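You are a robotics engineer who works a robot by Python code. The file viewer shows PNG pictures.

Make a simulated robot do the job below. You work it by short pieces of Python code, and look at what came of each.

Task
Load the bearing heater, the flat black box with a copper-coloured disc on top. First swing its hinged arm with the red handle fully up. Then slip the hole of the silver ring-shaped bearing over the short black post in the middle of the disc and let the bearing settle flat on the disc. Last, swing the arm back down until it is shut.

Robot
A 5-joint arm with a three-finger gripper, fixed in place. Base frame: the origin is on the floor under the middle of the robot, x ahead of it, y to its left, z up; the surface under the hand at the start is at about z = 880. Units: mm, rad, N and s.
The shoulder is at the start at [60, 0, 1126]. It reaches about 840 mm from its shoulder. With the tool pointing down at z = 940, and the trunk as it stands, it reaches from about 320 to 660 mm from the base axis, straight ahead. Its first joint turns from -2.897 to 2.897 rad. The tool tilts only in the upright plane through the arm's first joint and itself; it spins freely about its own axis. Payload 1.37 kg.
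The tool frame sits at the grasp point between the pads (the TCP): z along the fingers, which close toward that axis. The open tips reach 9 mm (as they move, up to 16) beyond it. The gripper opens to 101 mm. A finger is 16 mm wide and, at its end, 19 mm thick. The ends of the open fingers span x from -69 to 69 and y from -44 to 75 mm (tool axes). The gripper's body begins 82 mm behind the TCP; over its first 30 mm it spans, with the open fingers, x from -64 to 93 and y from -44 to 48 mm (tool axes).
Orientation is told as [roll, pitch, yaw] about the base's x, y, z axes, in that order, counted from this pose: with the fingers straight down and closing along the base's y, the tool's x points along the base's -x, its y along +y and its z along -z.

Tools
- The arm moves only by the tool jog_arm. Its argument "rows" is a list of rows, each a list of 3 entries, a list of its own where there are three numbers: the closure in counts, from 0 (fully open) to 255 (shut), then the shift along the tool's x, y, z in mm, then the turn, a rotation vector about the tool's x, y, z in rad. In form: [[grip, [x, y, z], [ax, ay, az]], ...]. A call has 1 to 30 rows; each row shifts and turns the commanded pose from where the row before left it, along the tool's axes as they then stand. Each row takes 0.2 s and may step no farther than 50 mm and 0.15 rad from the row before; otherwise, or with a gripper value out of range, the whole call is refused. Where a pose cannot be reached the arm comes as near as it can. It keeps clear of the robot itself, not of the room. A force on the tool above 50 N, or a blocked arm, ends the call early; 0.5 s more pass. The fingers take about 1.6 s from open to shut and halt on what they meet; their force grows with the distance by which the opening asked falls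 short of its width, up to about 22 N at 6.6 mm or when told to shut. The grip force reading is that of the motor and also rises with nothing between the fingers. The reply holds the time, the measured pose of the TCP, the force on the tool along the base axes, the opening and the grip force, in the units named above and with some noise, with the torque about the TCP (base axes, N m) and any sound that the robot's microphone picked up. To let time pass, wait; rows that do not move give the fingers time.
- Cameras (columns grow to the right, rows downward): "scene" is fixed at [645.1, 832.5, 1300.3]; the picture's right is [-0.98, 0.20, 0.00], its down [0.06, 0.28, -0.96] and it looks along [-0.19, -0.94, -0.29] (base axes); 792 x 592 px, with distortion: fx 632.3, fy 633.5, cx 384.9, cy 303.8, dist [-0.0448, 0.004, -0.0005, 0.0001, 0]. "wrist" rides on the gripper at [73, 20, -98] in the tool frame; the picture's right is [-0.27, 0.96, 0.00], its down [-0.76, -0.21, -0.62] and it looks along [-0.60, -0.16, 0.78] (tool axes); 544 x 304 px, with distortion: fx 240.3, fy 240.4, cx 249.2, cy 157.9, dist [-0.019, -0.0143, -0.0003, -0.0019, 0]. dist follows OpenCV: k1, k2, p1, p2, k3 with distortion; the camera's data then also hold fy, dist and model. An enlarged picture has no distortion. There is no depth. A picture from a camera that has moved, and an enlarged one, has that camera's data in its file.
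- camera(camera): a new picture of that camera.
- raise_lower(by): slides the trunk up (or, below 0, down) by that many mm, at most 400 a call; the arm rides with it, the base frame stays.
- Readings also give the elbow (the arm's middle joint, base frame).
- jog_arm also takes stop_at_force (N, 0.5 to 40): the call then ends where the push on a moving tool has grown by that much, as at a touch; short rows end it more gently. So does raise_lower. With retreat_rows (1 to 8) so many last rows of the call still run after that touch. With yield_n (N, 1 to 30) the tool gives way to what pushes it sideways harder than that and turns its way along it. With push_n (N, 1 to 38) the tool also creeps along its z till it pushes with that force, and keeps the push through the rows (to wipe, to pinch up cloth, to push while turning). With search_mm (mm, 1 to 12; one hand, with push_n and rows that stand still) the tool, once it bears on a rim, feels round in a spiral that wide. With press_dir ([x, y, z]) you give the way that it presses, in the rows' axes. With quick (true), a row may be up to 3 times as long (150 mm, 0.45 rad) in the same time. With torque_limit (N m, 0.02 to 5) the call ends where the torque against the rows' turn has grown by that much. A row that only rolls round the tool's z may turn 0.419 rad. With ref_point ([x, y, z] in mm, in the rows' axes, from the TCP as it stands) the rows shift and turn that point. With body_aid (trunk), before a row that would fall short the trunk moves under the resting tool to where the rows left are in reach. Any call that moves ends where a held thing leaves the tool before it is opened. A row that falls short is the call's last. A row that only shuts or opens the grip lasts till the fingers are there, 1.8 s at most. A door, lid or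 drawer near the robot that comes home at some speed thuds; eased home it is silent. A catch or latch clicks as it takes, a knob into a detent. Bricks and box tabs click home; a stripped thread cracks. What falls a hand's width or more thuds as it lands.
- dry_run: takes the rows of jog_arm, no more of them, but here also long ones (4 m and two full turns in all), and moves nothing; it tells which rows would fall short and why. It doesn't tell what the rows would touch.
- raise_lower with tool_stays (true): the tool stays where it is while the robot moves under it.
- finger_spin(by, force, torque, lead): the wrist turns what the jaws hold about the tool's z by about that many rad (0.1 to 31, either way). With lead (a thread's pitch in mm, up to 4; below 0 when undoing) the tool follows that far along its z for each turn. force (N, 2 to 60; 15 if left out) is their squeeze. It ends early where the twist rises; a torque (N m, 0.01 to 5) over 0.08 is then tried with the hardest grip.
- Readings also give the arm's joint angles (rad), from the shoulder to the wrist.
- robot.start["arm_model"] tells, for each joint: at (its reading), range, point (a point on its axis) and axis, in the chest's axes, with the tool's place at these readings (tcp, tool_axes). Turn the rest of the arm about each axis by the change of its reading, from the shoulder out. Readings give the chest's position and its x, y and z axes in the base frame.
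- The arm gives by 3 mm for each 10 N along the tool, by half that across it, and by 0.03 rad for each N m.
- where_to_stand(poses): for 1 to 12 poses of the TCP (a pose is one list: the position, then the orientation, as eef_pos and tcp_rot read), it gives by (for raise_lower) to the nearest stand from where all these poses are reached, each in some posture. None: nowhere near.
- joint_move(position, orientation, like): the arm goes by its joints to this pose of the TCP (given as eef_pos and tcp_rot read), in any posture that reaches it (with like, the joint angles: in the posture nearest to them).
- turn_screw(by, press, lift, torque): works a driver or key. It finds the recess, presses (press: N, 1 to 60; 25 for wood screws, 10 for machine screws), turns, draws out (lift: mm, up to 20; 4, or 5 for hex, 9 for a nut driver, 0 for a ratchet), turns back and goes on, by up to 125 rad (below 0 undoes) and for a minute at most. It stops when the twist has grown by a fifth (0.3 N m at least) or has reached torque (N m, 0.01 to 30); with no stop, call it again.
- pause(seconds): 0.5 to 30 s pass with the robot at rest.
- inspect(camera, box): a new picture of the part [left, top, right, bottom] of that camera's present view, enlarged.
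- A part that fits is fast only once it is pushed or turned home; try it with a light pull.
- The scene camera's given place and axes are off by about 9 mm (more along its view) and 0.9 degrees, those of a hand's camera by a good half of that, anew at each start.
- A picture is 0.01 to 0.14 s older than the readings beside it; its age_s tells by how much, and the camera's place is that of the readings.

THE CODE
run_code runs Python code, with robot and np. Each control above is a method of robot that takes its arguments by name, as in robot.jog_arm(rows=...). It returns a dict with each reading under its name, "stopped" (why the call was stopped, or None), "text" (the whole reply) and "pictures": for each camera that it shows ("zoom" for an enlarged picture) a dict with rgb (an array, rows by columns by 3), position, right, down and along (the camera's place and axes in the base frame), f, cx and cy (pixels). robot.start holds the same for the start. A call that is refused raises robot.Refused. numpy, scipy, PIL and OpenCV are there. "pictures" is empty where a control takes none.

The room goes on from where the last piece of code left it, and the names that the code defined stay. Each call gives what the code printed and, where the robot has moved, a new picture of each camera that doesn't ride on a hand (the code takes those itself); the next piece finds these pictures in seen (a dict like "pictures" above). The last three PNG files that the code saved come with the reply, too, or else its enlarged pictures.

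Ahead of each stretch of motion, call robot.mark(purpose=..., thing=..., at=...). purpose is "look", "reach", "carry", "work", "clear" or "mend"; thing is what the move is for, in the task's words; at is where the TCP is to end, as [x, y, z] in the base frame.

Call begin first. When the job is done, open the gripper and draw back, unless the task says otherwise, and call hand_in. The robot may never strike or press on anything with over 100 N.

Request:
begin()

```text
The code runs in /workdir/runs/start0.
time_s: 0.0
eef_pos: [409.4, 87.8, 1279.6]
tcp_rot: [-0.002, 0.001, -0.001]
ft_force: [0.1, -0.3, -0.2]
wrist_torque: [-0.03, 0.0, 0.01]
gripper_width: 98.3
gripper_force: 0.1
joint angles: [-0.243, 0.206, 0.0, 1.251, 0.0, 1.684, 0.244]
elbow: [159.1, 24.6, 1447.2]
trunk travel left (down, up): [-525.0, 65.0]
chest position: [-0.7, 0.9, 1126.3]
chest axes: [[1.0, -0.0004, 0.0003], [0.0004, 1.0, -0.0009], [-0.0003, 0.0009, 1.0]]
at 0 s; pictures: scene
```

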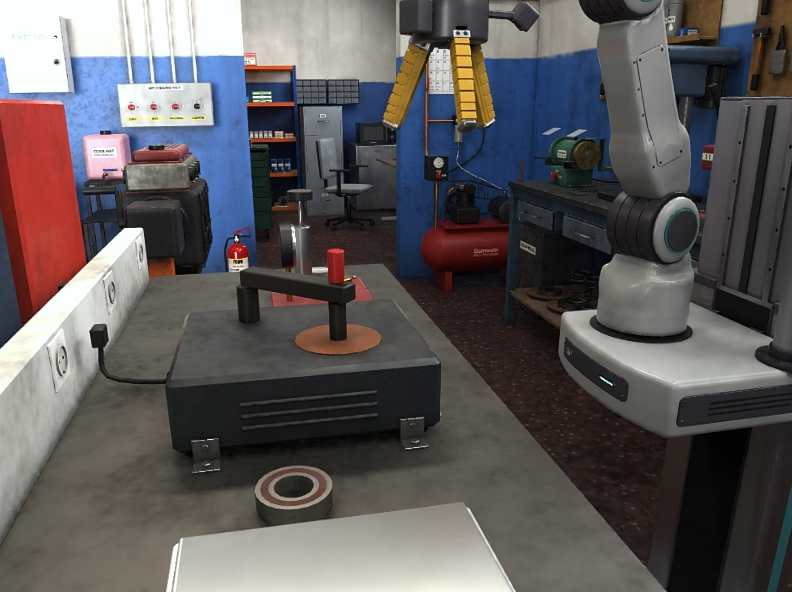

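```python
from PIL import Image
import cv2
print(robot.start.keys())
print(robot.start['arm_model'])
for k,v in robot.start['pictures'].items():
    print(k,{a:b for a,b in v.items() if a!='rgb'})
S0=robot.start['pictures']['scene']
w=robot.camera(camera='wrist')
print(w['text'])
W0=w['pictures']['wrist']
print({a:b for a,b in W0.items() if a!='rgb'})
Image.fromarray(W0['rgb']).resize((1088,608),Image.LANCZOS).save('w0.png')
z=robot.inspect(camera='scene',box=[220,230,400,365]); Z1=z['pictures']['zoom']
print({a:b for a,b in Z1.items() if a!='rgb'},Z1['rgb'].shape)
Image.fromarray(Z1['rgb']).save('z1.png')
z=robot.inspect(camera='scene',box=[228,445,360,545]); Z2=z['pictures']['zoom']
Image.fromarray(Z2['rgb']).save('z2.png')
```

```text
dict_keys(['stopped', 'text', 'time_s', 'eef_pos', 'tcp_rot', 'ft_force', 'wrist_torque', 'gripper_width', 'gripper_force', 'joint angles', 'elbow', 'trunk travel left (down, up)', 'chest position', 'chest axes', 'pictures', 'arm_model'])
{'at': [-0.2433, 0.2063, 0.0, 1.25192, 0.0, 1.68337, 0.24365], 'range': [[-2.86234, 2.86234], [-1.46608, 2.05949], [0.0, 0.0], [0.03491, 2.56563], [0.0, 0.0], [-2.00713, 2.00713], [-3.00197, 3.00197]], 'point': [[60.3, -0.9, -156.3], [60.3, -1.0, 0.1], [80.5, 3.9, 99.2], [160.8, 23.6, 323.5], [238.3, 42.8, 367.7], [410.9, 85.6, 387.8], [410.9, 85.7, 317.8]], 'axis': [[-0.0003, 0.0009, -1.0], [-0.2409, 0.9706, 0.001], [0.0, 0.0, 0.0], [-0.2409, 0.9706, 0.001], [0.0, 0.0, 0.0], [-0.2409, 0.9706, 0.001], [-0.0003, 0.0009, -1.0]], 'slides': [False, False, False, False, False, False, False], 'tcp': [410.8, 85.8, 152.9], 'tool_axes': [[-1.0, 0.0003, 0.0003], [0.0003, 1.0, 0.0009], [-0.0003, 0.0009, -1.0]]}
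scene {'position': array([ 645.1,  832.5, 1300.3]), 'right': array([-0.9793,  0.2022,  0.    ]), 'down': array([ 0.0583,  0.2824, -0.9575]), 'along': array([-0.1936, -0.9377, -0.2884]), 'f': 632.3, 'cx': 384.9, 'cy': 303.8, 'fy': 633.5, 'dist': array([-0.0448,  0.004 , -0.0005,  0.0001,  0.    ]), 'model': 'radial', 'age_s': 0.076}
wrist {'position': array([ 338.2,  107.8, 1378.5]), 'right': array([ 0.2667,  0.9638, -0.001 ]), 'down': array([ 0.7559, -0.2086,  0.6205]), 'along': array([ 0.5979, -0.1662, -0.7841]), 'f': 240.3, 'cx': 249.2, 'cy': 157.9, 'fy': 240.4, 'dist': array([-0.019 , -0.0143, -0.0003, -0.0019,  0.    ]), 'model': 'radial', 'age_s': 0.098}
taken
{'position': array([ 338.2,  107.8, 1378.5]), 'right': array([ 0.2667,  0.9638, -0.001 ]), 'down': array([ 0.7559, -0.2086,  0.6205]), 'along': array([ 0.5979, -0.1662, -0.7841]), 'f': 240.3, 'cx': 249.2, 'cy': 157.9, 'fy': 240.4, 'dist': array([-0.019 , -0.0143, -0.0003, -0.0019,  0.    ]), 'model': 'radial', 'age_s': 0.098}
{'position': array([ 645.1,  832.5, 1300.3]), 'right': array([-0.9793,  0.2022,  0.    ]), 'down': array([ 0.0583,  0.2824, -0.9575]), 'along': array([-0.1936, -0.9377, -0.2884]), 'f': 2746.1, 'cx': 722.5, 'cy': 321.0, 'age_s': 0.076} (588, 792, 3)
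at 0 s; pictures: w0.png, z1.png, z2.png
```

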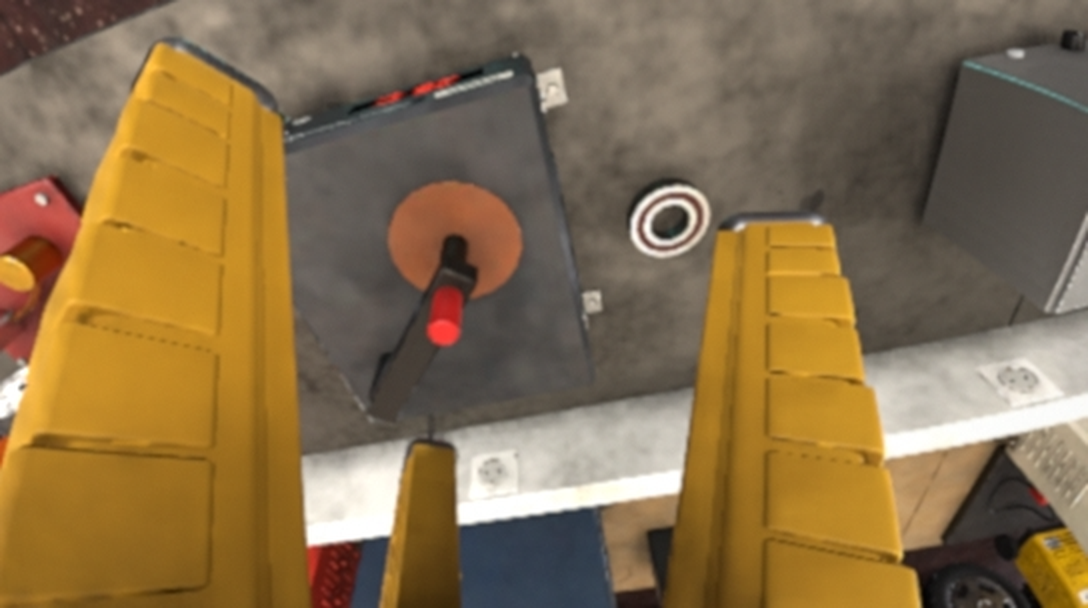

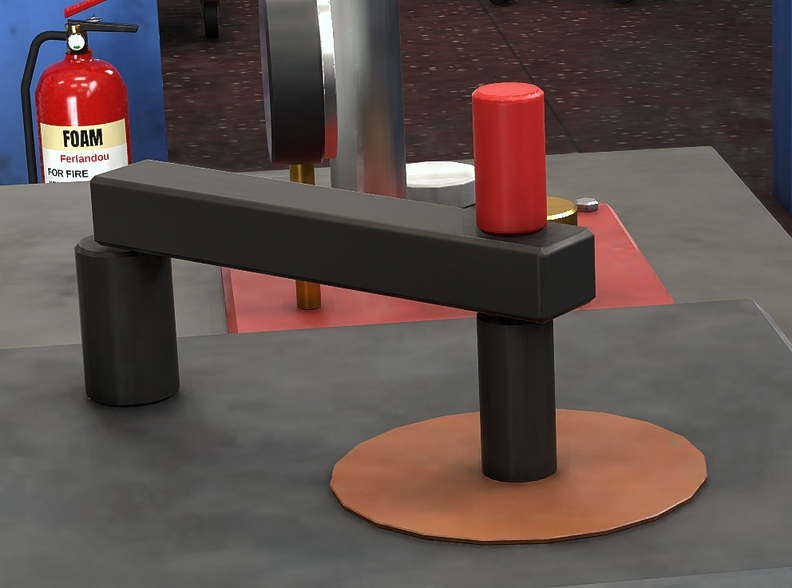

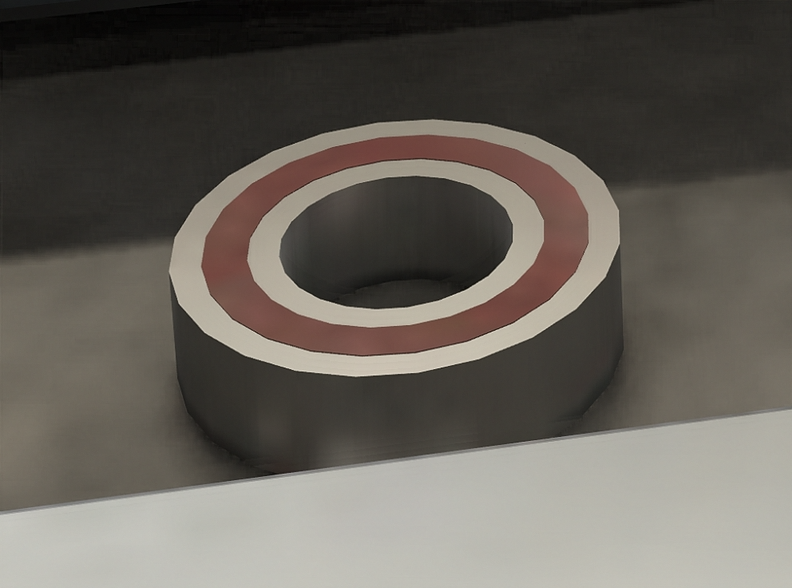

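```python
z=robot.inspect(camera='wrist',box=[150,75,310,225]); WZ1=z['pictures']['zoom']
print({a:b for a,b in WZ1.items() if a!='rgb'},WZ1['rgb'].shape)
Image.fromarray(WZ1['rgb']).save('wz1.png')
z=robot.inspect(camera='wrist',box=[290,80,380,140]); WZ2=z['pictures']['zoom']
print({a:b for a,b in WZ2.items() if a!='rgb'},WZ2['rgb'].shape)
Image.fromarray(WZ2['rgb']).save('wz2.png')
z=robot.inspect(camera='scene',box=[140,220,480,490]); Z3=z['pictures']['zoom']
print({a:b for a,b in Z3.items() if a!='rgb'},Z3['rgb'].shape)
Image.fromarray(Z3['rgb']).save('z3.png')
```

```text
{'position': array([ 338.2,  107.8, 1378.5]), 'right': array([ 0.2667,  0.9638, -0.001 ]), 'down': array([ 0.7559, -0.2086,  0.6205]), 'along': array([ 0.5979, -0.1662, -0.7841]), 'f': 490.2, 'cx': 311.0, 'cy': 169.7, 'age_s': 0.098} (307, 544, 3)
{'position': array([ 338.2,  107.8, 1378.5]), 'right': array([ 0.2667,  0.9638, -0.001 ]), 'down': array([ 0.7559, -0.2086,  0.6205]), 'along': array([ 0.5979, -0.1662, -0.7841]), 'f': 1211.3, 'cx': -165.3, 'cy': 397.3, 'age_s': 0.098} (307, 544, 3)
{'position': array([ 645.1,  832.5, 1300.3]), 'right': array([-0.9793,  0.2022,  0.    ]), 'down': array([ 0.0583,  0.2824, -0.9575]), 'along': array([-0.1936, -0.9377, -0.2884]), 'f': 1364.9, 'cx': 560.0, 'cy': 181.7, 'age_s': 0.076} (588, 792, 3)
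at 0 s; pictures: wz1.png, wz2.png, z3.png
```

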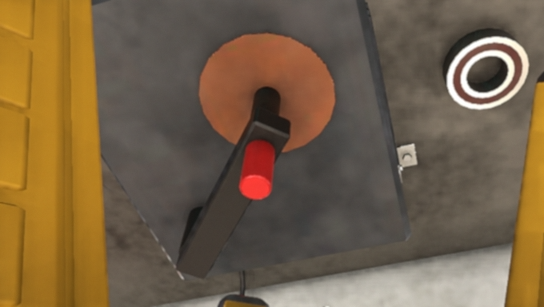

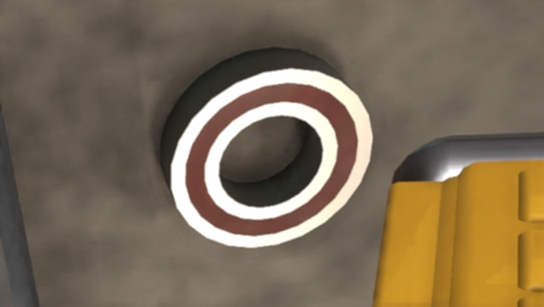

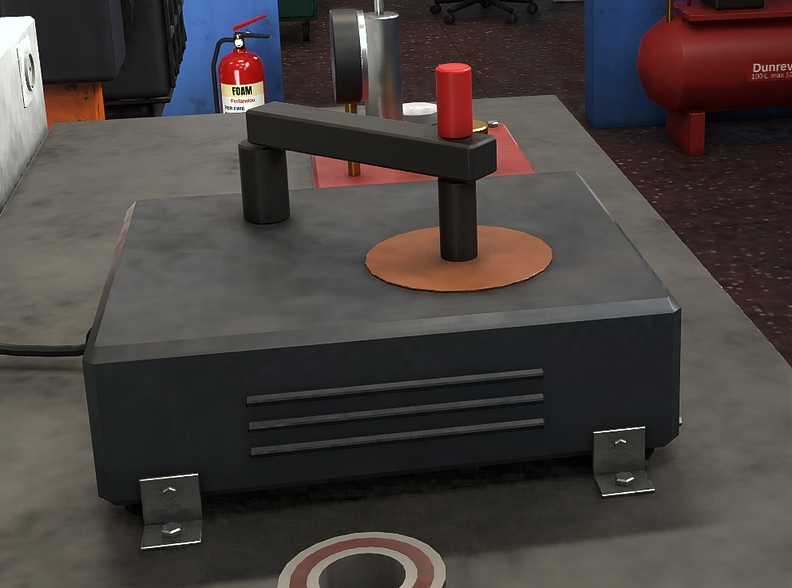

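```python
def ray(P,u,v):
    x=(u-P['cx'])/P['f']; y=(v-P['cy'])/P.get('fy',P['f'])
    if 'dist' in P:
        K=np.array([[P['f'],0,P['cx']],[0,P['fy'],P['cy']],[0,0,1]])
        x,y=cv2.undistortPoints(np.array([[[u,v]]],float),K,np.array(P['dist'],float))[0,0]
    d=np.array(P['along'])+x*np.array(P['right'])+y*np.array(P['down'])
    return np.array(P['position'],float),d/np.linalg.norm(d)
def proj(P,X):
    X=np.atleast_2d(X)-np.array(P['position'])
    x=X@P['right']/(X@P['along']); y=X@P['down']/(X@P['along'])
    if 'dist' in P:
        k1,k2,p1,p2,k3=P['dist']; r2=x*x+y*y; s=1+k1*r2+k2*r2*r2+k3*r2**3
        x,y=x*s+2*p1*x*y+p2*(r2+2*x*x), y*s+p1*(r2+2*y*y)+2*p2*x*y
    return np.stack([P['cx']+P['f']*x,P['cy']+P.get('fy',P['f'])*y],-1)
def tri(*obs):
    A=np.zeros((3,3));b=np.zeros(3);rs=[]
    for P,u,v in obs:
        o,d=ray(P,u,v);M=np.eye(3)-np.outer(d,d);A+=M;b+=M@o;rs.append((o,M))
    X=np.linalg.solve(A,b)
    return X.round(1),[round(np.linalg.norm(M@(X-o)),1) for o,M in rs]
def onz(P,u,v,z):
    o,d=ray(P,u,v);return o+d*(z-o[2])/d[2]
print('handle top',tri((Z1,508,91),(WZ1,255.5,187)))
print('disc c',tri((Z1,519,470),(WZ1,267,92)))
print('bearing top',tri((Z2,396,242),(WZ2,271.5,159.5)))
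print('arm far end top +y corner',tri((Z1,92,178),(WZ1,205,278)))
print('arm far end top -y corner',tri((Z1,148,160),(WZ1,177,269)))
print('arm near end top +y corner',tri((Z1,541,250),(WZ1,289,135)))
print('arm near end top -y corner',tri((Z1,593,229),(WZ1,254,122)))
print('bolt far',tri((Z3,171,530),(WZ1,407,158)))
print('bolt near',tri((Z3,625,479),(W0,553/2,91/2)))
Image.fromarray(WZ1['rgb']).crop((150,20,360,300)).resize((840,1120),Image.BICUBIC).point(lambda v:int(255*(v/255)**0.6)).save('a.png')
```

```text
handle top (array([ 540.5,   11.9, 1123.5]), [np.float64(2.8), np.float64(2.8)])
disc c (array([538. ,  11.7, 999.6]), [np.float64(4.5), np.float64(4.5)])
bearing top (array([620.8, 222.6, 910. ]), [np.float64(0.5), np.float64(0.5)])
arm far end top +y corner (array([ 669.7,  -89. , 1078.4]), [np.float64(2.3), np.float64(2.3)])
arm far end top -y corner (array([ 650.9, -109.1, 1078.7]), [np.float64(2.7), np.float64(2.7)])
arm near end top +y corner (array([ 534.2,   36.2, 1079.3]), [np.float64(3.1), np.float64(3.1)])
arm near end top -y corner (array([ 515.5,   15.5, 1079.9]), [np.float64(2.5), np.float64(2.5)])
bolt far (array([722.4, 124.7, 892.2]), [np.float64(0.4), np.float64(0.4)])
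bolt near (array([460.3, 127. , 895.9]), [np.float64(0.5), np.float64(0.5)])
at 0 s; pictures: a.png
```

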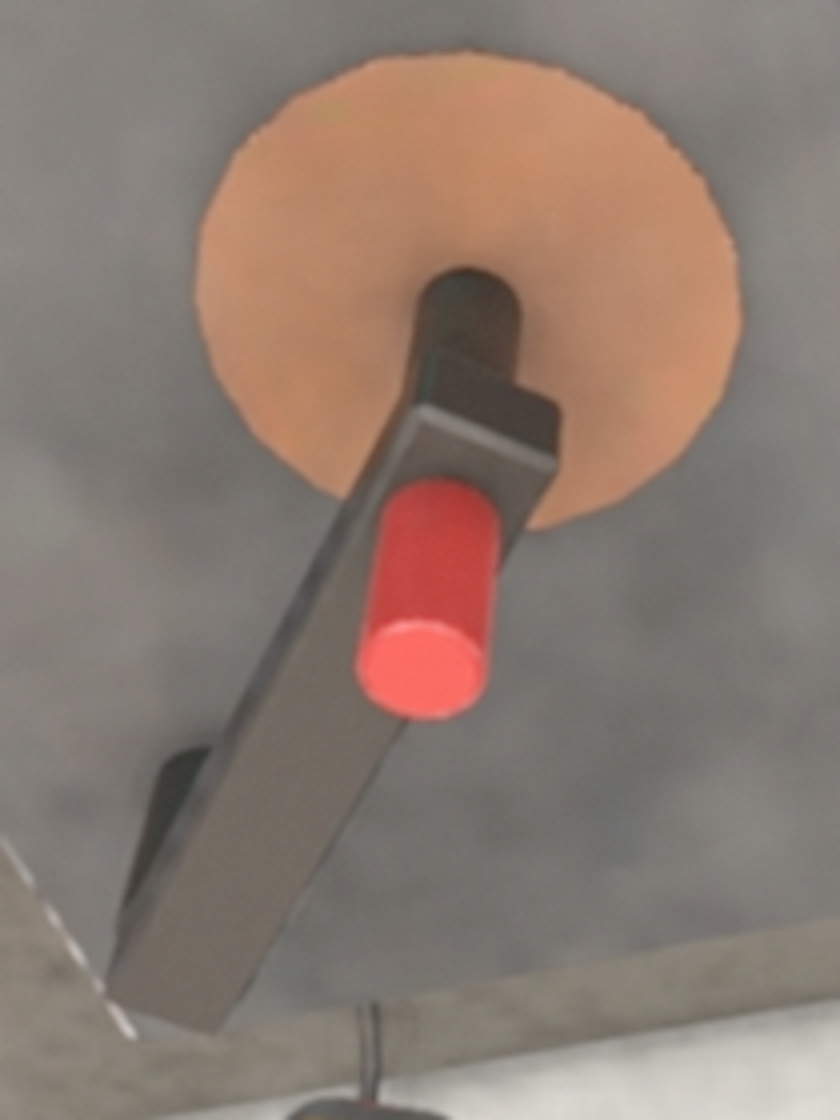

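```python
z=robot.inspect(camera='scene',box=[365,0,545,135]); ZG=z['pictures']['zoom']
Image.fromarray(ZG['rgb']).save('zg.png')
z=robot.inspect(camera='scene',box=[200,245,332,344]); ZH=z['pictures']['zoom']
Image.fromarray(ZH['rgb']).point(lambda v:int(255*(v/255)**0.55)).save('zh.png')
z=robot.inspect(camera='scene',box=[272,240,412,360]); ZP=z['pictures']['zoom']
Image.fromarray(ZP['rgb']).point(lambda v:int(255*(v/255)**0.55)).save('zp.png')
for P in (ZG,ZH,ZP): print(P['f'],P['cx'],P['cy'])
```

```text
2690.5 93.8 1306.2
3744.6 1102.2 348.7
3097.9 606.8 312.2
at 0 s; pictures: zg.png, zh.png, zp.png
```

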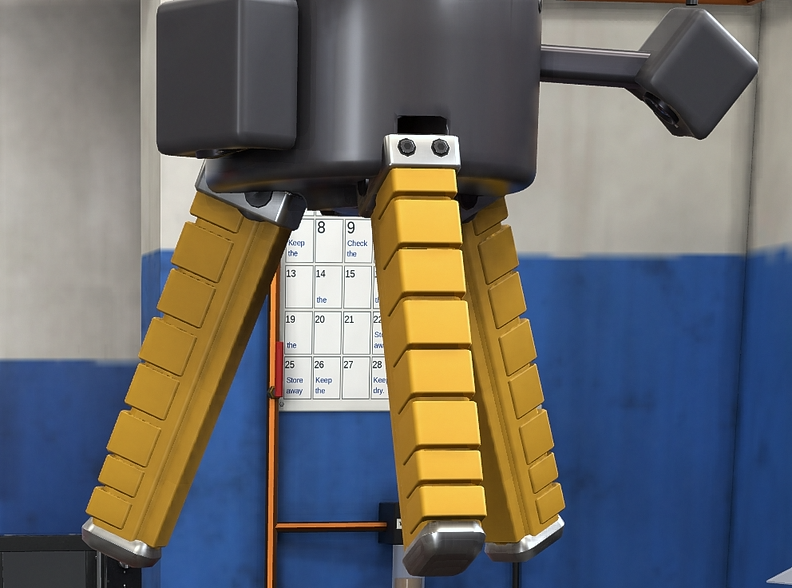

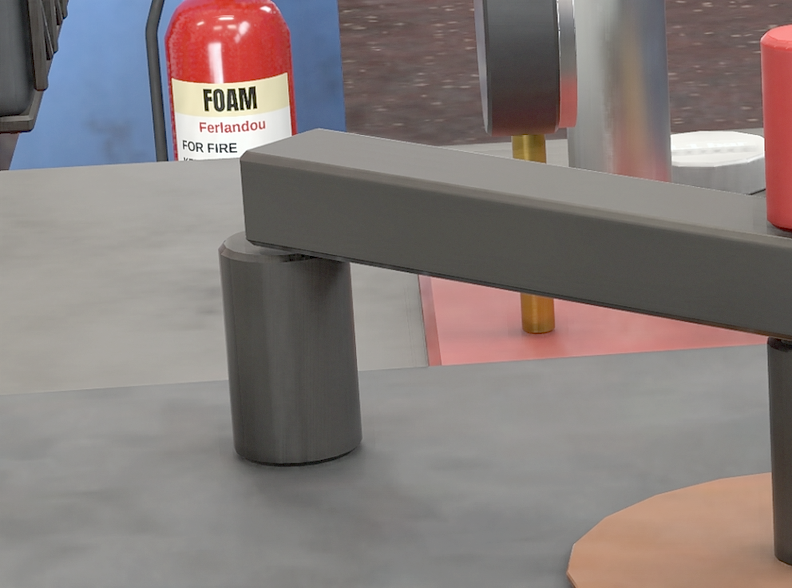

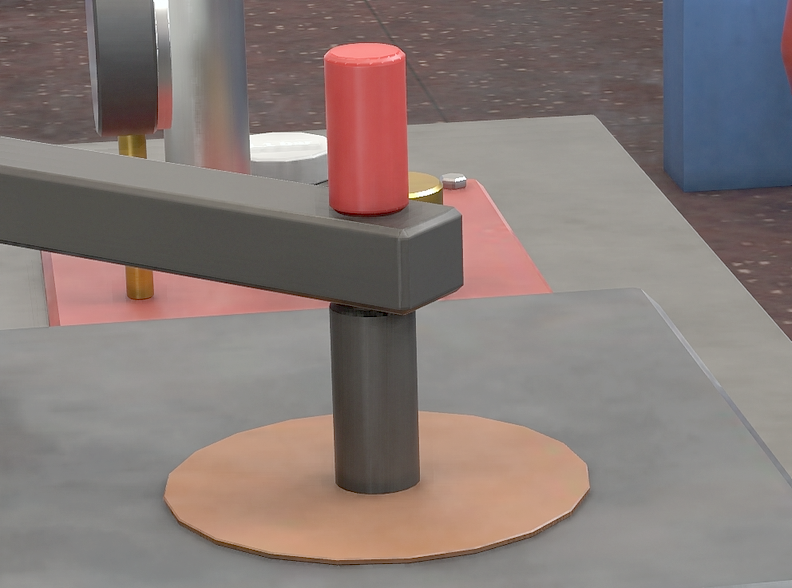

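```python
from scipy.spatial.transform import Rotation as Rot
from scipy.optimize import least_squares, brentq
R0=np.diag([-1.,1,-1]); J1=np.array([59.8,0.0])
def Rof(rpy): return Rot.from_euler('xyz',rpy).as_matrix()@R0
def rpyof(R): return Rot.from_matrix(R@R0).as_euler('xyz')
def azof(p): return np.arctan2(p[1]-J1[1],p[0]-J1[0])
def mkR(p,tilt,spin): return Rot.from_euler('ZYZ',[azof(p),-tilt,spin]).as_matrix()@R0
def tiltspin(p,R):
    M=Rot.from_euler('z',-azof(p)).as_matrix()@R@R0
    tilt=np.arctan2(-M[0,2],M[2,2]); M2=Rot.from_euler('y',tilt).as_matrix()@M
    return tilt,np.arctan2(M2[1,0],M2[0,0])
def rows_from(p0,Rr,way):
    rows=[];p=np.array(p0,float);R=Rr
    for g,q,Q in way:
        rows.append([int(round(g)),[float(x) for x in R.T@(q-p)],[float(x) for x in Rot.from_matrix(R.T@Q).as_rotvec()]]);p,R=q,Q
    return rows
def ease(n,k=0.25):
    t=(np.arange(n)+0.5)/n; v=np.minimum(1,np.minimum(t,1-t)/k); v=np.sin(v*np.pi/2); s=np.cumsum(v); return s/s[-1]
def show(r):
    print({k:r[k] for k in ('stopped','time_s','eef_pos','tcp_rot','ft_force','wrist_torque','gripper_width','gripper_force','joint angles','chest position') if k in r})
zv=np.array([0,0,1.])
G=dict(post=np.array([539.,12.]),ang=np.radians(-42.7),L=150.,zh=1064.,Hh=42.,psi=np.radians(22),pin=np.array([0,-15.6,2.]))
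def armframe(G,th):
    d=np.array([np.cos(G['ang']),np.sin(G['ang']),0]); n=np.cross(zv,d)
    hinge=np.r_[G['post'],G['zh']]+G['L']*d
    a=-np.cos(th)*d+np.sin(th)*zv; h=np.cos(th)*zv+np.sin(th)*d
    return hinge,a,n,h
def swingpose(G,th,off=np.zeros(3)):
    hinge,a,n,h=armframe(G,th)
    P=hinge+G['L']*a+G['Hh']*h+off
    x=np.cos(G['psi'])*n+np.sin(G['psi'])*a
    p=P.copy()
    for i in range(20):
        az=azof(p); r=np.array([np.cos(az),np.sin(az),0])
        phi=np.arctan2(x[2],x@r); t=np.sin(phi)*r-np.cos(phi)*zv
        R=np.stack([x,np.cross(t,x),t],1); p=P-R@G['pin']
    return p,R
for th in range(0,121,10):
    p,R=swingpose(G,np.radians(th)); ts=tiltspin(p,R)
    wr=p-235*R[:,2]
    hh=armframe(G,np.radians(th))[3]
    print(th,p.round(0),np.degrees(ts).round(1),'wrist dist',np.linalg.norm(wr-np.array([60,0,1126])).round(0),'handle in tool',(R.T@hh).round(2))
for tl in (0,2,4,6):
    p=np.array([621,223,900.]); R=mkR(p,np.radians(tl),-1.5)
    print(tl,robot.where_to_stand(poses=[list(map(float,np.r_[p,rpyof(R)]))])['text'])
```

```text
0 [ 554.    6. 1108.] [  -0.  -111.5] wrist dist 539.0 handle in tool [ 0.  0. -1.]
10 [ 560.   -0. 1136.] [  10.3 -111.3] wrist dist 518.0 handle in tool [-0.    0.32 -0.95]
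20 [ 569.  -10. 1162.] [  20. -112.] wrist dist 500.0 handle in tool [-0.    0.61 -0.8 ]
30 [ 581.  -23. 1184.] [  28.1 -113.4] wrist dist 489.0 handle in tool [ 0.    0.81 -0.58]
40 [ 595.  -38. 1202.] [  34.1 -115.4] wrist dist 487.0 handle in tool [-0.    0.94 -0.35]
50 [ 611.  -54. 1216.] [  38.  -117.8] wrist dist 493.0 handle in tool [-0.    0.99 -0.13]
60 [ 629.  -72. 1225.] [  40.1 -120.2] wrist dist 506.0 handle in tool [0.   1.   0.07]
70 [ 648.  -91. 1229.] [  40.6 -122.7] wrist dist 524.0 handle in tool [-0.    0.97  0.25]
80 [ 667. -110. 1229.] [  39.9 -125.1] wrist dist 546.0 handle in tool [0.   0.92 0.4 ]
90 [ 687. -129. 1223.] [  38.1 -127.4] wrist dist 570.0 handle in tool [-0.    0.85  0.53]
100 [ 705. -147. 1213.] [  35.5 -129.5] wrist dist 594.0 handle in tool [-0.    0.77  0.64]
110 [ 722. -163. 1199.] [  32.2 -131.4] wrist dist 619.0 handle in tool [0.   0.69 0.73]
120 [ 737. -178. 1180.] [  28.4 -133. ] wrist dist 644.0 handle in tool [-0.   0.6  0.8]
0 by: None
2 by: None
4 by: None
6 by: None
at 0 s; pictures: scene
```

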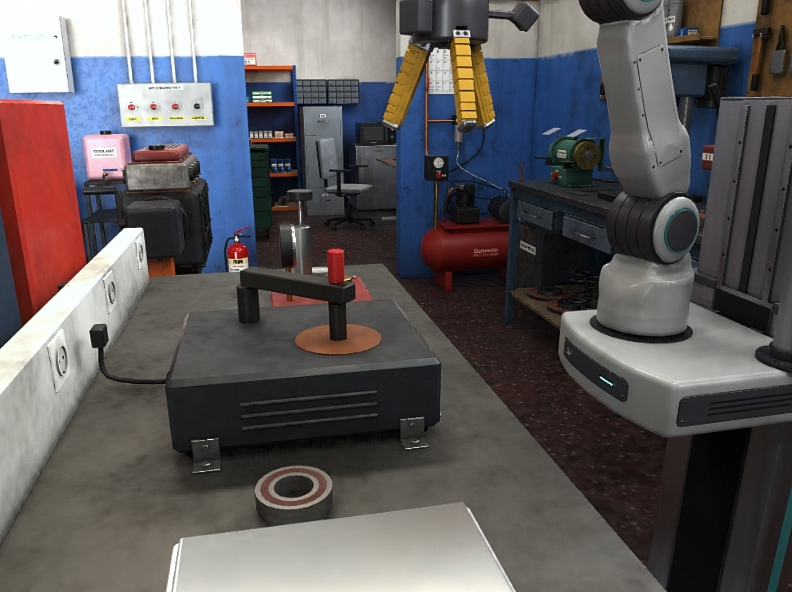

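```python
cur=robot.start
pc=np.array(cur['eef_pos']); Rc=Rof(cur['tcp_rot'])
for tl in (0,2,4,6,8,10,15):
    p=np.array([621,223,900.]); R=mkR(p,np.radians(tl),-1.5)
    pm=np.array([560,200,1050.])
    rows=rows_from(pc,Rc,[(0,pm,mkR(pm,np.radians(tl),-1.5)),(0,p,R)])
    print(tl,rpyof(R).round(3),robot.dry_run(rows=rows)['text'])
    print('   ',robot.where_to_stand(poses=[list(map(float,np.r_[p,rpyof(R)]))])['text'])
way=[(100,)+swingpose(G,np.radians(t)) for t in range(0,121,5)]
print(robot.dry_run(rows=rows_from(pc,Rc,way))['text'])
```

```text
0 [ 0.     0.    -1.122] every row is in reach
    by: None
2 [ 0.035 -0.002 -1.122] every row is in reach
    by: None
4 [ 0.07  -0.005 -1.122] every row is in reach
    by: None
6 [ 0.104 -0.007 -1.122] every row is in reach
    by: None
8 [ 0.139 -0.01  -1.122] every row is in reach
    by: 0.0
10 [ 0.174 -0.012 -1.123] every row is in reach
    by: 0.0
15 [ 0.261 -0.018 -1.124] would fall short: row 1 (row 1: the arm can't take that pose from this posture; short by 173.0 mm and 0.681 rad; another posture of the arm reaches the last pose; with body_aid the robot looks for a place from which the rows are in reach)
    by: 0.0
would fall short: row 23, 24, 25 (row 23: the arm is stretched; short by 15.0 mm and 0.035 rad; no clear posture reaches the last pose from here; with body_aid the robot looks for a place from which the rows are in reach)
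at 0 s; pictures: scene
```

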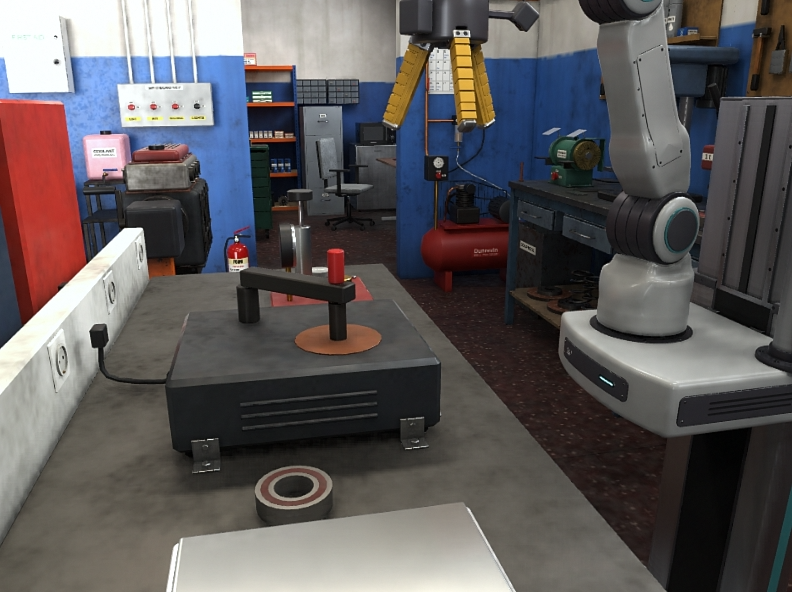

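```python
G['psi']=np.radians(24)
state=dict(p=pc.copy(),R=Rc.copy(),g=0)
# exact in-plane start
ts=tiltspin(pc,Rc)
LOG=[]
def run(way,**kw):
    rows=rows_from(state['p'],state['R'],way)
    r=robot.jog_arm(rows=rows,**kw)
    state['g']=way[-1][0]
    if r['stopped'] is None: state['p'],state['R']=way[-1][1].copy(),way[-1][2].copy()
    else: state['p'],state['R']=np.array(r['eef_pos']),Rof(r['tcp_rot'])
    state['last']=r; LOG.append(r)
    return r
def err(r):
    return (np.array(r['eef_pos'])-state['p']).round(1), Rot.from_matrix(Rof(r['tcp_rot'])@state['R'].T).as_rotvec().round(4)
def bez(P,s):
    P=[np.array(x,float) for x in P]
    while len(P)>1: P=[a*(1-s)+b*s for a,b in zip(P[:-1],P[1:])]
    return P[0]
def curve(ctrl,ts1,g1,n,k=0.25,gspan=(0,1),rspan=(0,1)):
    P=[state['p']]+list(ctrl); t0=np.array(tiltspin(state['p'],state['R'])); t1=np.array(ts1)
    uu=np.linspace(0,1,400); pts=np.array([bez(P,u) for u in uu]); L=np.r_[0,np.cumsum(np.linalg.norm(np.diff(pts,axis=0),axis=1))]
    way=[]
    for s in ease(n,k):
        q=bez(P,np.interp(s*L[-1],L,uu)); f=lambda sp:np.clip((s-sp[0])/(sp[1]-sp[0]),0,1)
        t=t0+(t1-t0)*f(rspan)
        way.append((state['g']+(g1-state['g'])*f(gspan),q,mkR(q,*t)))
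    return way
def check(way):
    rows=rows_from(state['p'],state['R'],way)
    print(len(rows),'rows; max step',max(np.linalg.norm(r[1]) for r in rows).round(1),max(np.linalg.norm(r[2]) for r in rows).round(3),robot.dry_run(rows=rows)['text'])
p0,Rg=swingpose(G,0)
pre=p0+np.array([0,0,62.])
way=curve([pre+np.array([0,0,60.]),pre],tiltspin(p0,Rg),95,17,k=0.2)
check(way)
robot.mark(purpose='reach',thing='red handle of the hinged arm',at=[float(x) for x in p0])
r=run(way); show(r); print(err(r))
W1=robot.camera(camera='wrist')['pictures']['wrist']
Image.fromarray(W1['rgb']).resize((1088,608),Image.LANCZOS).save('w1.png')
z=robot.inspect(camera='scene',box=[240,170,420,305]); ZA=z['pictures']['zoom']
Image.fromarray(ZA['rgb']).save('za.png')
```

```text
17 rows; max step 14.3 0.137 every row is in reach
{'stopped': None, 'time_s': 4.5, 'eef_pos': [553.5, 6.4, 1169.5], 'tcp_rot': [0.001, 0.0, -1.896], 'ft_force': [-0.2, 0.5, 0.5], 'wrist_torque': [0.02, 0.0, 0.02], 'gripper_width': 62.3, 'gripper_force': 2.2, 'joint angles': [-0.01, 0.639, 0.0, 0.958, 0.0, 1.543, 1.908], 'chest position': [-1.1, 2.1, 1125.9]}
(array([-0.3, -0.6, -0.5]), array([-0.0003, -0.0009,  0.0012]))
at 5 s; pictures: scene, w1.png, za.png
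```

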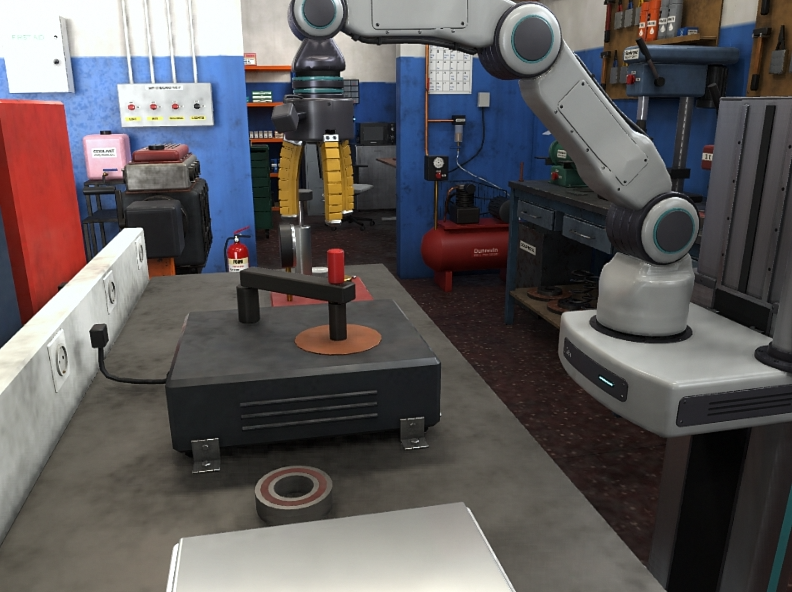

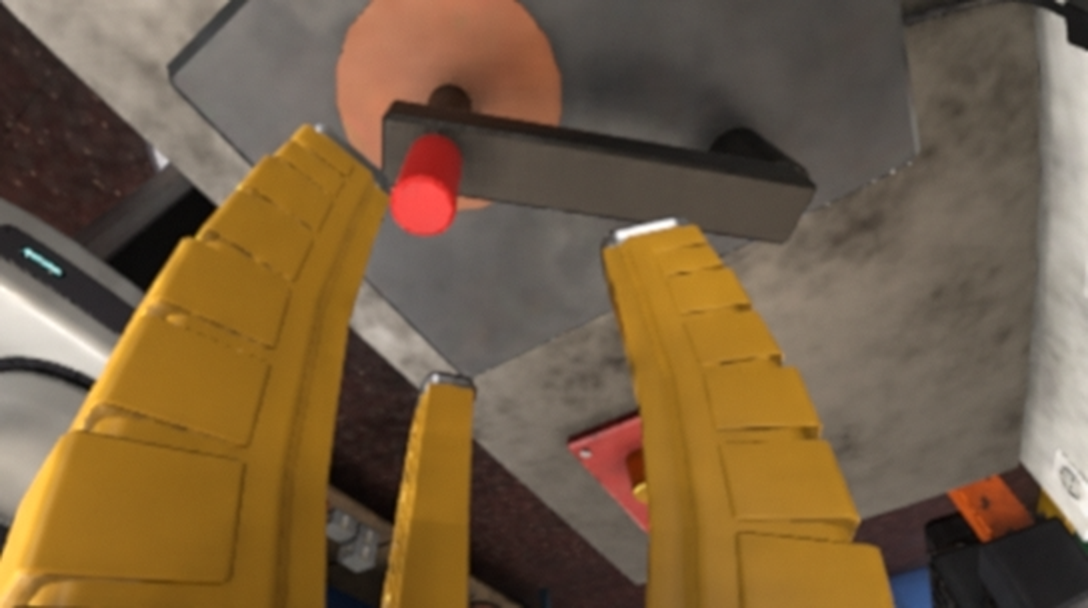

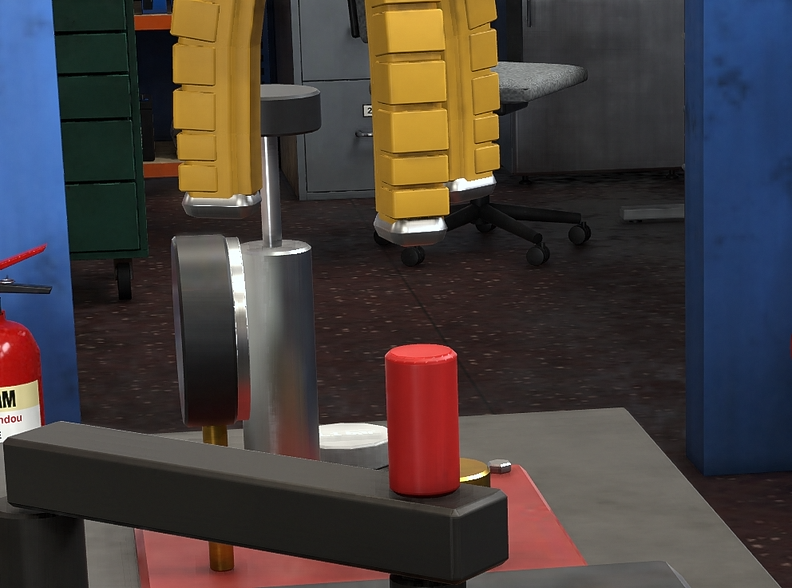

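```python
r1=state['last']
z=robot.inspect(camera='wrist',box=[150,35,300,135]); WA=z['pictures']['zoom']
z=robot.inspect(camera='wrist',box=[290,45,440,135]); WB=z['pictures']['zoom']
z=robot.inspect(camera='scene',box=[255,125,387,235]); ZF=z['pictures']['zoom']
def sv(P,name,s=2,g=0.7):
    im=Image.fromarray(P['rgb']); im=im.resize((im.width*s,im.height*s),Image.BICUBIC).point(lambda v:int(255*(v/255)**g)); im.save(name)
sv(WA,'wa.png');sv(WB,'wb.png');sv(ZF,'zf.png',1)
for P in (WA,WB,ZF): print(P['f'],P['cx'],P['cy'],P['position'],P['rgb'].shape)
```

```text
730.2 345.7 376.6 [ 595.9   68.1 1268.5] (307, 544, 3)
788.1 -119.1 382.1 [ 595.9   68.1 1268.5] (307, 544, 3)
3356.9 736.8 952.1 [ 645.1  832.5 1300.3] (588, 792, 3)
at 5 s; pictures: wa.png, wb.png, zf.png
```

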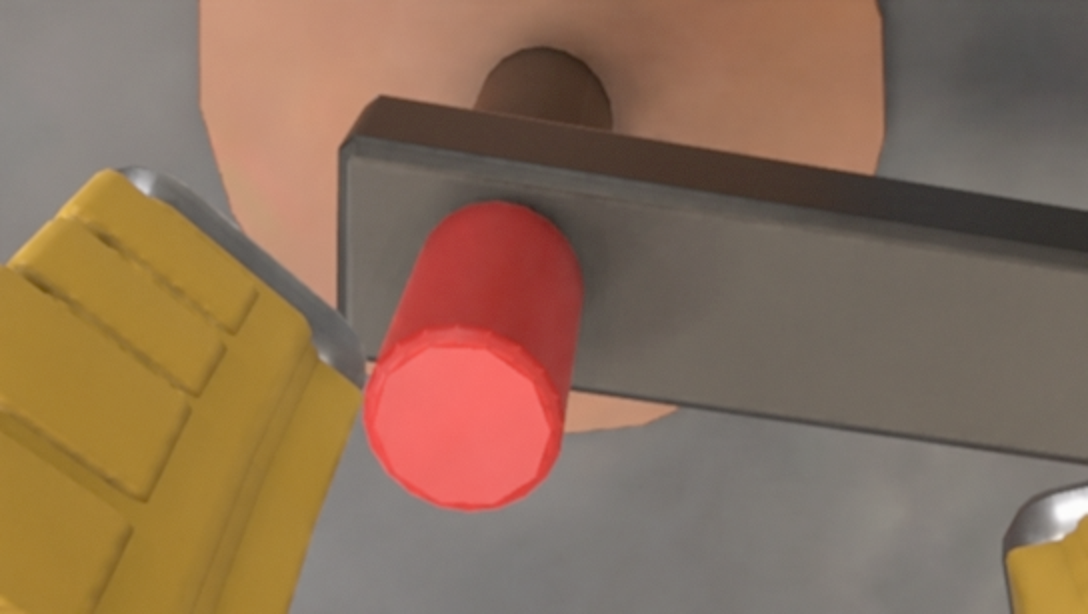

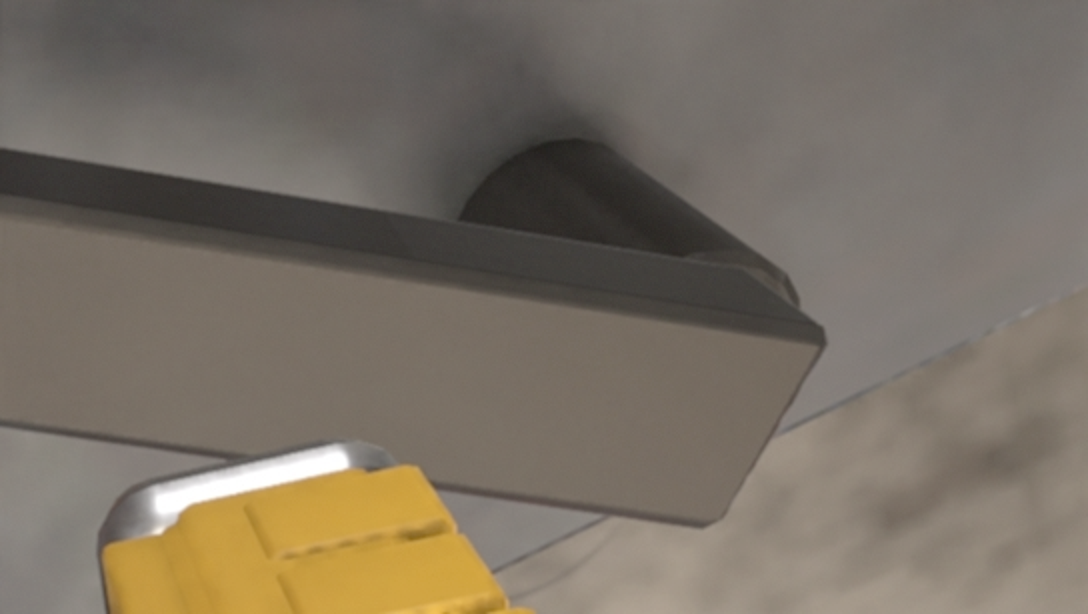

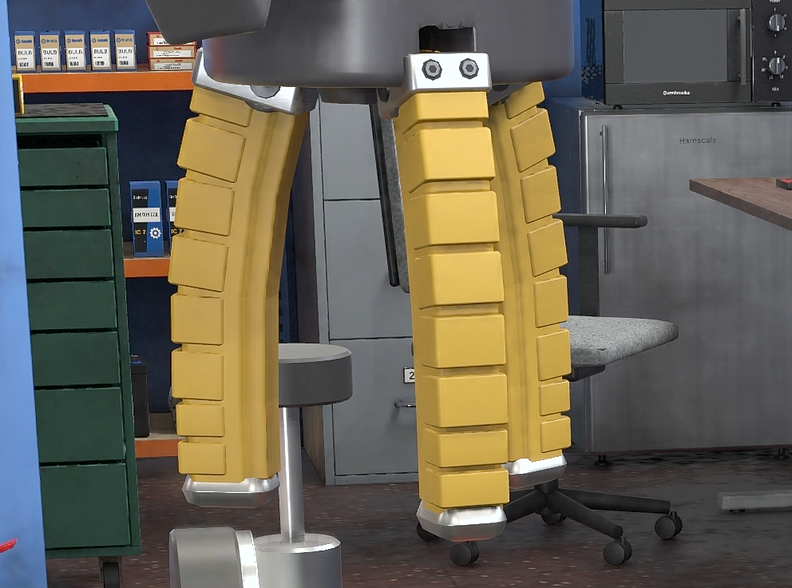

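```python
from scipy import ndimage as ndi
def mask_contour(mask,minarea=200):
    m=mask.astype(np.uint8)
    cs,h=cv2.findContours(m,cv2.RETR_CCOMP,cv2.CHAIN_APPROX_NONE)
    cs=[c[:,0,:].astype(float) for c in cs if cv2.contourArea(c)>minarea]
    return sorted(cs,key=lambda c:-cv2.contourArea(c.astype(np.float32)))
def up(P,s=3): return cv2.resize(P['rgb'],None,fx=s,fy=s,interpolation=cv2.INTER_CUBIC).astype(float)
def dn(c,s=3): return (c+0.5)/s-0.5
def copper(P,s=3):
    im=up(P,s); R_,G_,B_=im[...,0],im[...,1],im[...,2]
    m=(R_-B_>40)&(R_-G_>20)&(G_/(R_+1)>0.5)&(B_/(R_+1)>0.3)
    return ndi.binary_opening(m,iterations=3)
def redring(P,s=3):
    im=up(P,s); R_,G_,B_=im[...,0],im[...,1],im[...,2]
    m=((R_-G_)/(R_+1)>0.2)&(B_/(G_+1)>0.7)&(R_>50)
    return ndi.binary_opening(m,iterations=2)
cZ2=[dn(c) for c in mask_contour(redring(Z2),2000)[:2]]
cW2=[dn(c) for c in mask_contour(redring(WZ2),2000)[:2]]
dZP=dn(mask_contour(copper(ZP))[0]); dW=dn(mask_contour(copper(WZ1))[0]); dW1=dn(mask_contour(copper(W1))[0])
def draw(P,cs,name,s=2):
    im=cv2.resize(P['rgb'],None,fx=s,fy=s,interpolation=cv2.INTER_CUBIC).copy()
    for c in cs:
        for u,v in c: 
            if np.isfinite(u) and abs(u)<1e4 and abs(v)<1e4: cv2.circle(im,(int(round((u+.5)*s-.5)),int(round((v+.5)*s-.5))),1,(0,255,0),-1)
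    if name: Image.fromarray(im).save(name)
    return im
Image.fromarray(np.vstack([draw(WZ2,cW2,None,1),draw(WZ1,[dW],None,1),draw(W1,[dW1],None,1)])).save('a.png')
Image.fromarray(np.vstack([draw(Z2,cZ2,None,1),draw(ZP,[dZP],None,1)])).save('b.png')
```

```text
at 5 s; pictures: a.png, b.png
```

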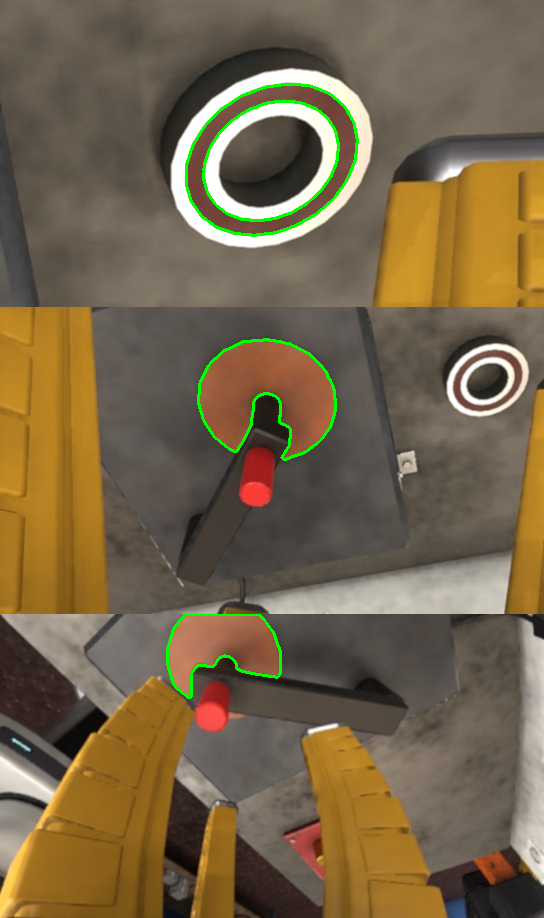

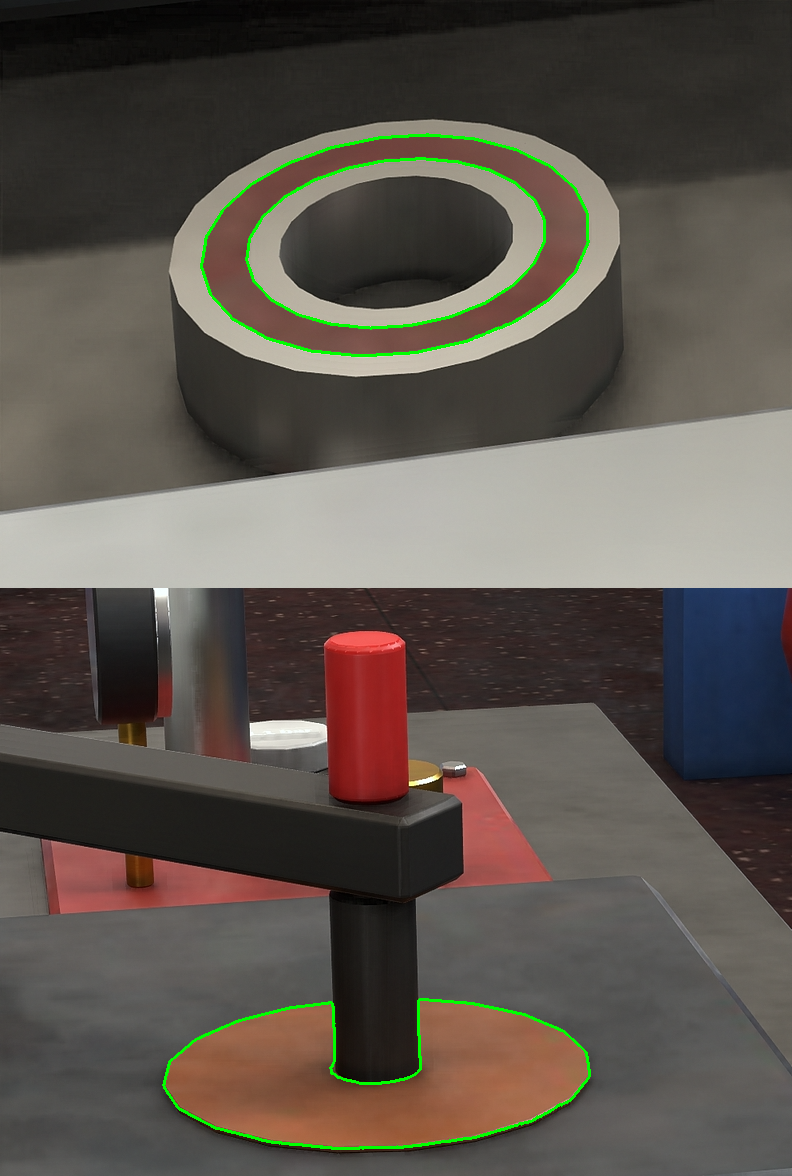

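```python
def tiles(items,name,hw=20,s=6,cols=4,g=0.6):
    out=[]
    for P,u,v,*o in items:
        h=o[0] if o else hw
        sc=240/(2*h)
        M=np.array([[sc,0,120-sc*u],[0,sc,120-sc*v]])
        im=cv2.warpAffine(P['rgb'],M,(240,240),flags=cv2.INTER_CUBIC)
        im=(255*(im/255.)**g).astype(np.uint8).copy()
        for a,b in (((120,105),(120,115)),((120,125),(120,135)),((105,120),(115,120)),((125,120),(135,120))): cv2.line(im,a,b,(0,255,0),1)
        cv2.putText(im,f'{len(out)}: {u:.1f},{v:.1f} x{sc:.0f}',(2,12),0,0.42,(0,255,255),1)
        out.append(im)
    while len(out)%cols: out.append(np.zeros_like(out[0]))
    Image.fromarray(np.vstack([np.hstack(out[i:i+cols]) for i in range(0,len(out),cols)])).save(name)
tiles([(WA,177.5,76.5),(WA,232,212.5,60),(WB,409.5,172.5),(WB,353,261.5),
(ZH,250,150),(ZH,318,128),(ZP,402,229),(ZP,455,208),
(ZP,365,51,60),(WZ1,255.5,187.5),(WZ1,288,136),(WZ1,256,122),
(WZ1,203,277),(WZ1,178,270),(ZG,407,147),(ZG,440,147),
(ZF,432,68),(ZF,469,68),(ZG,443,560,60),(ZG,120,555,60),(ZG,525,550,60),(ZF,230,500,60),(ZF,462,530,60),(ZF,530,475,60)],'a.png')
```

```text
at 5 s; pictures: a.png
```

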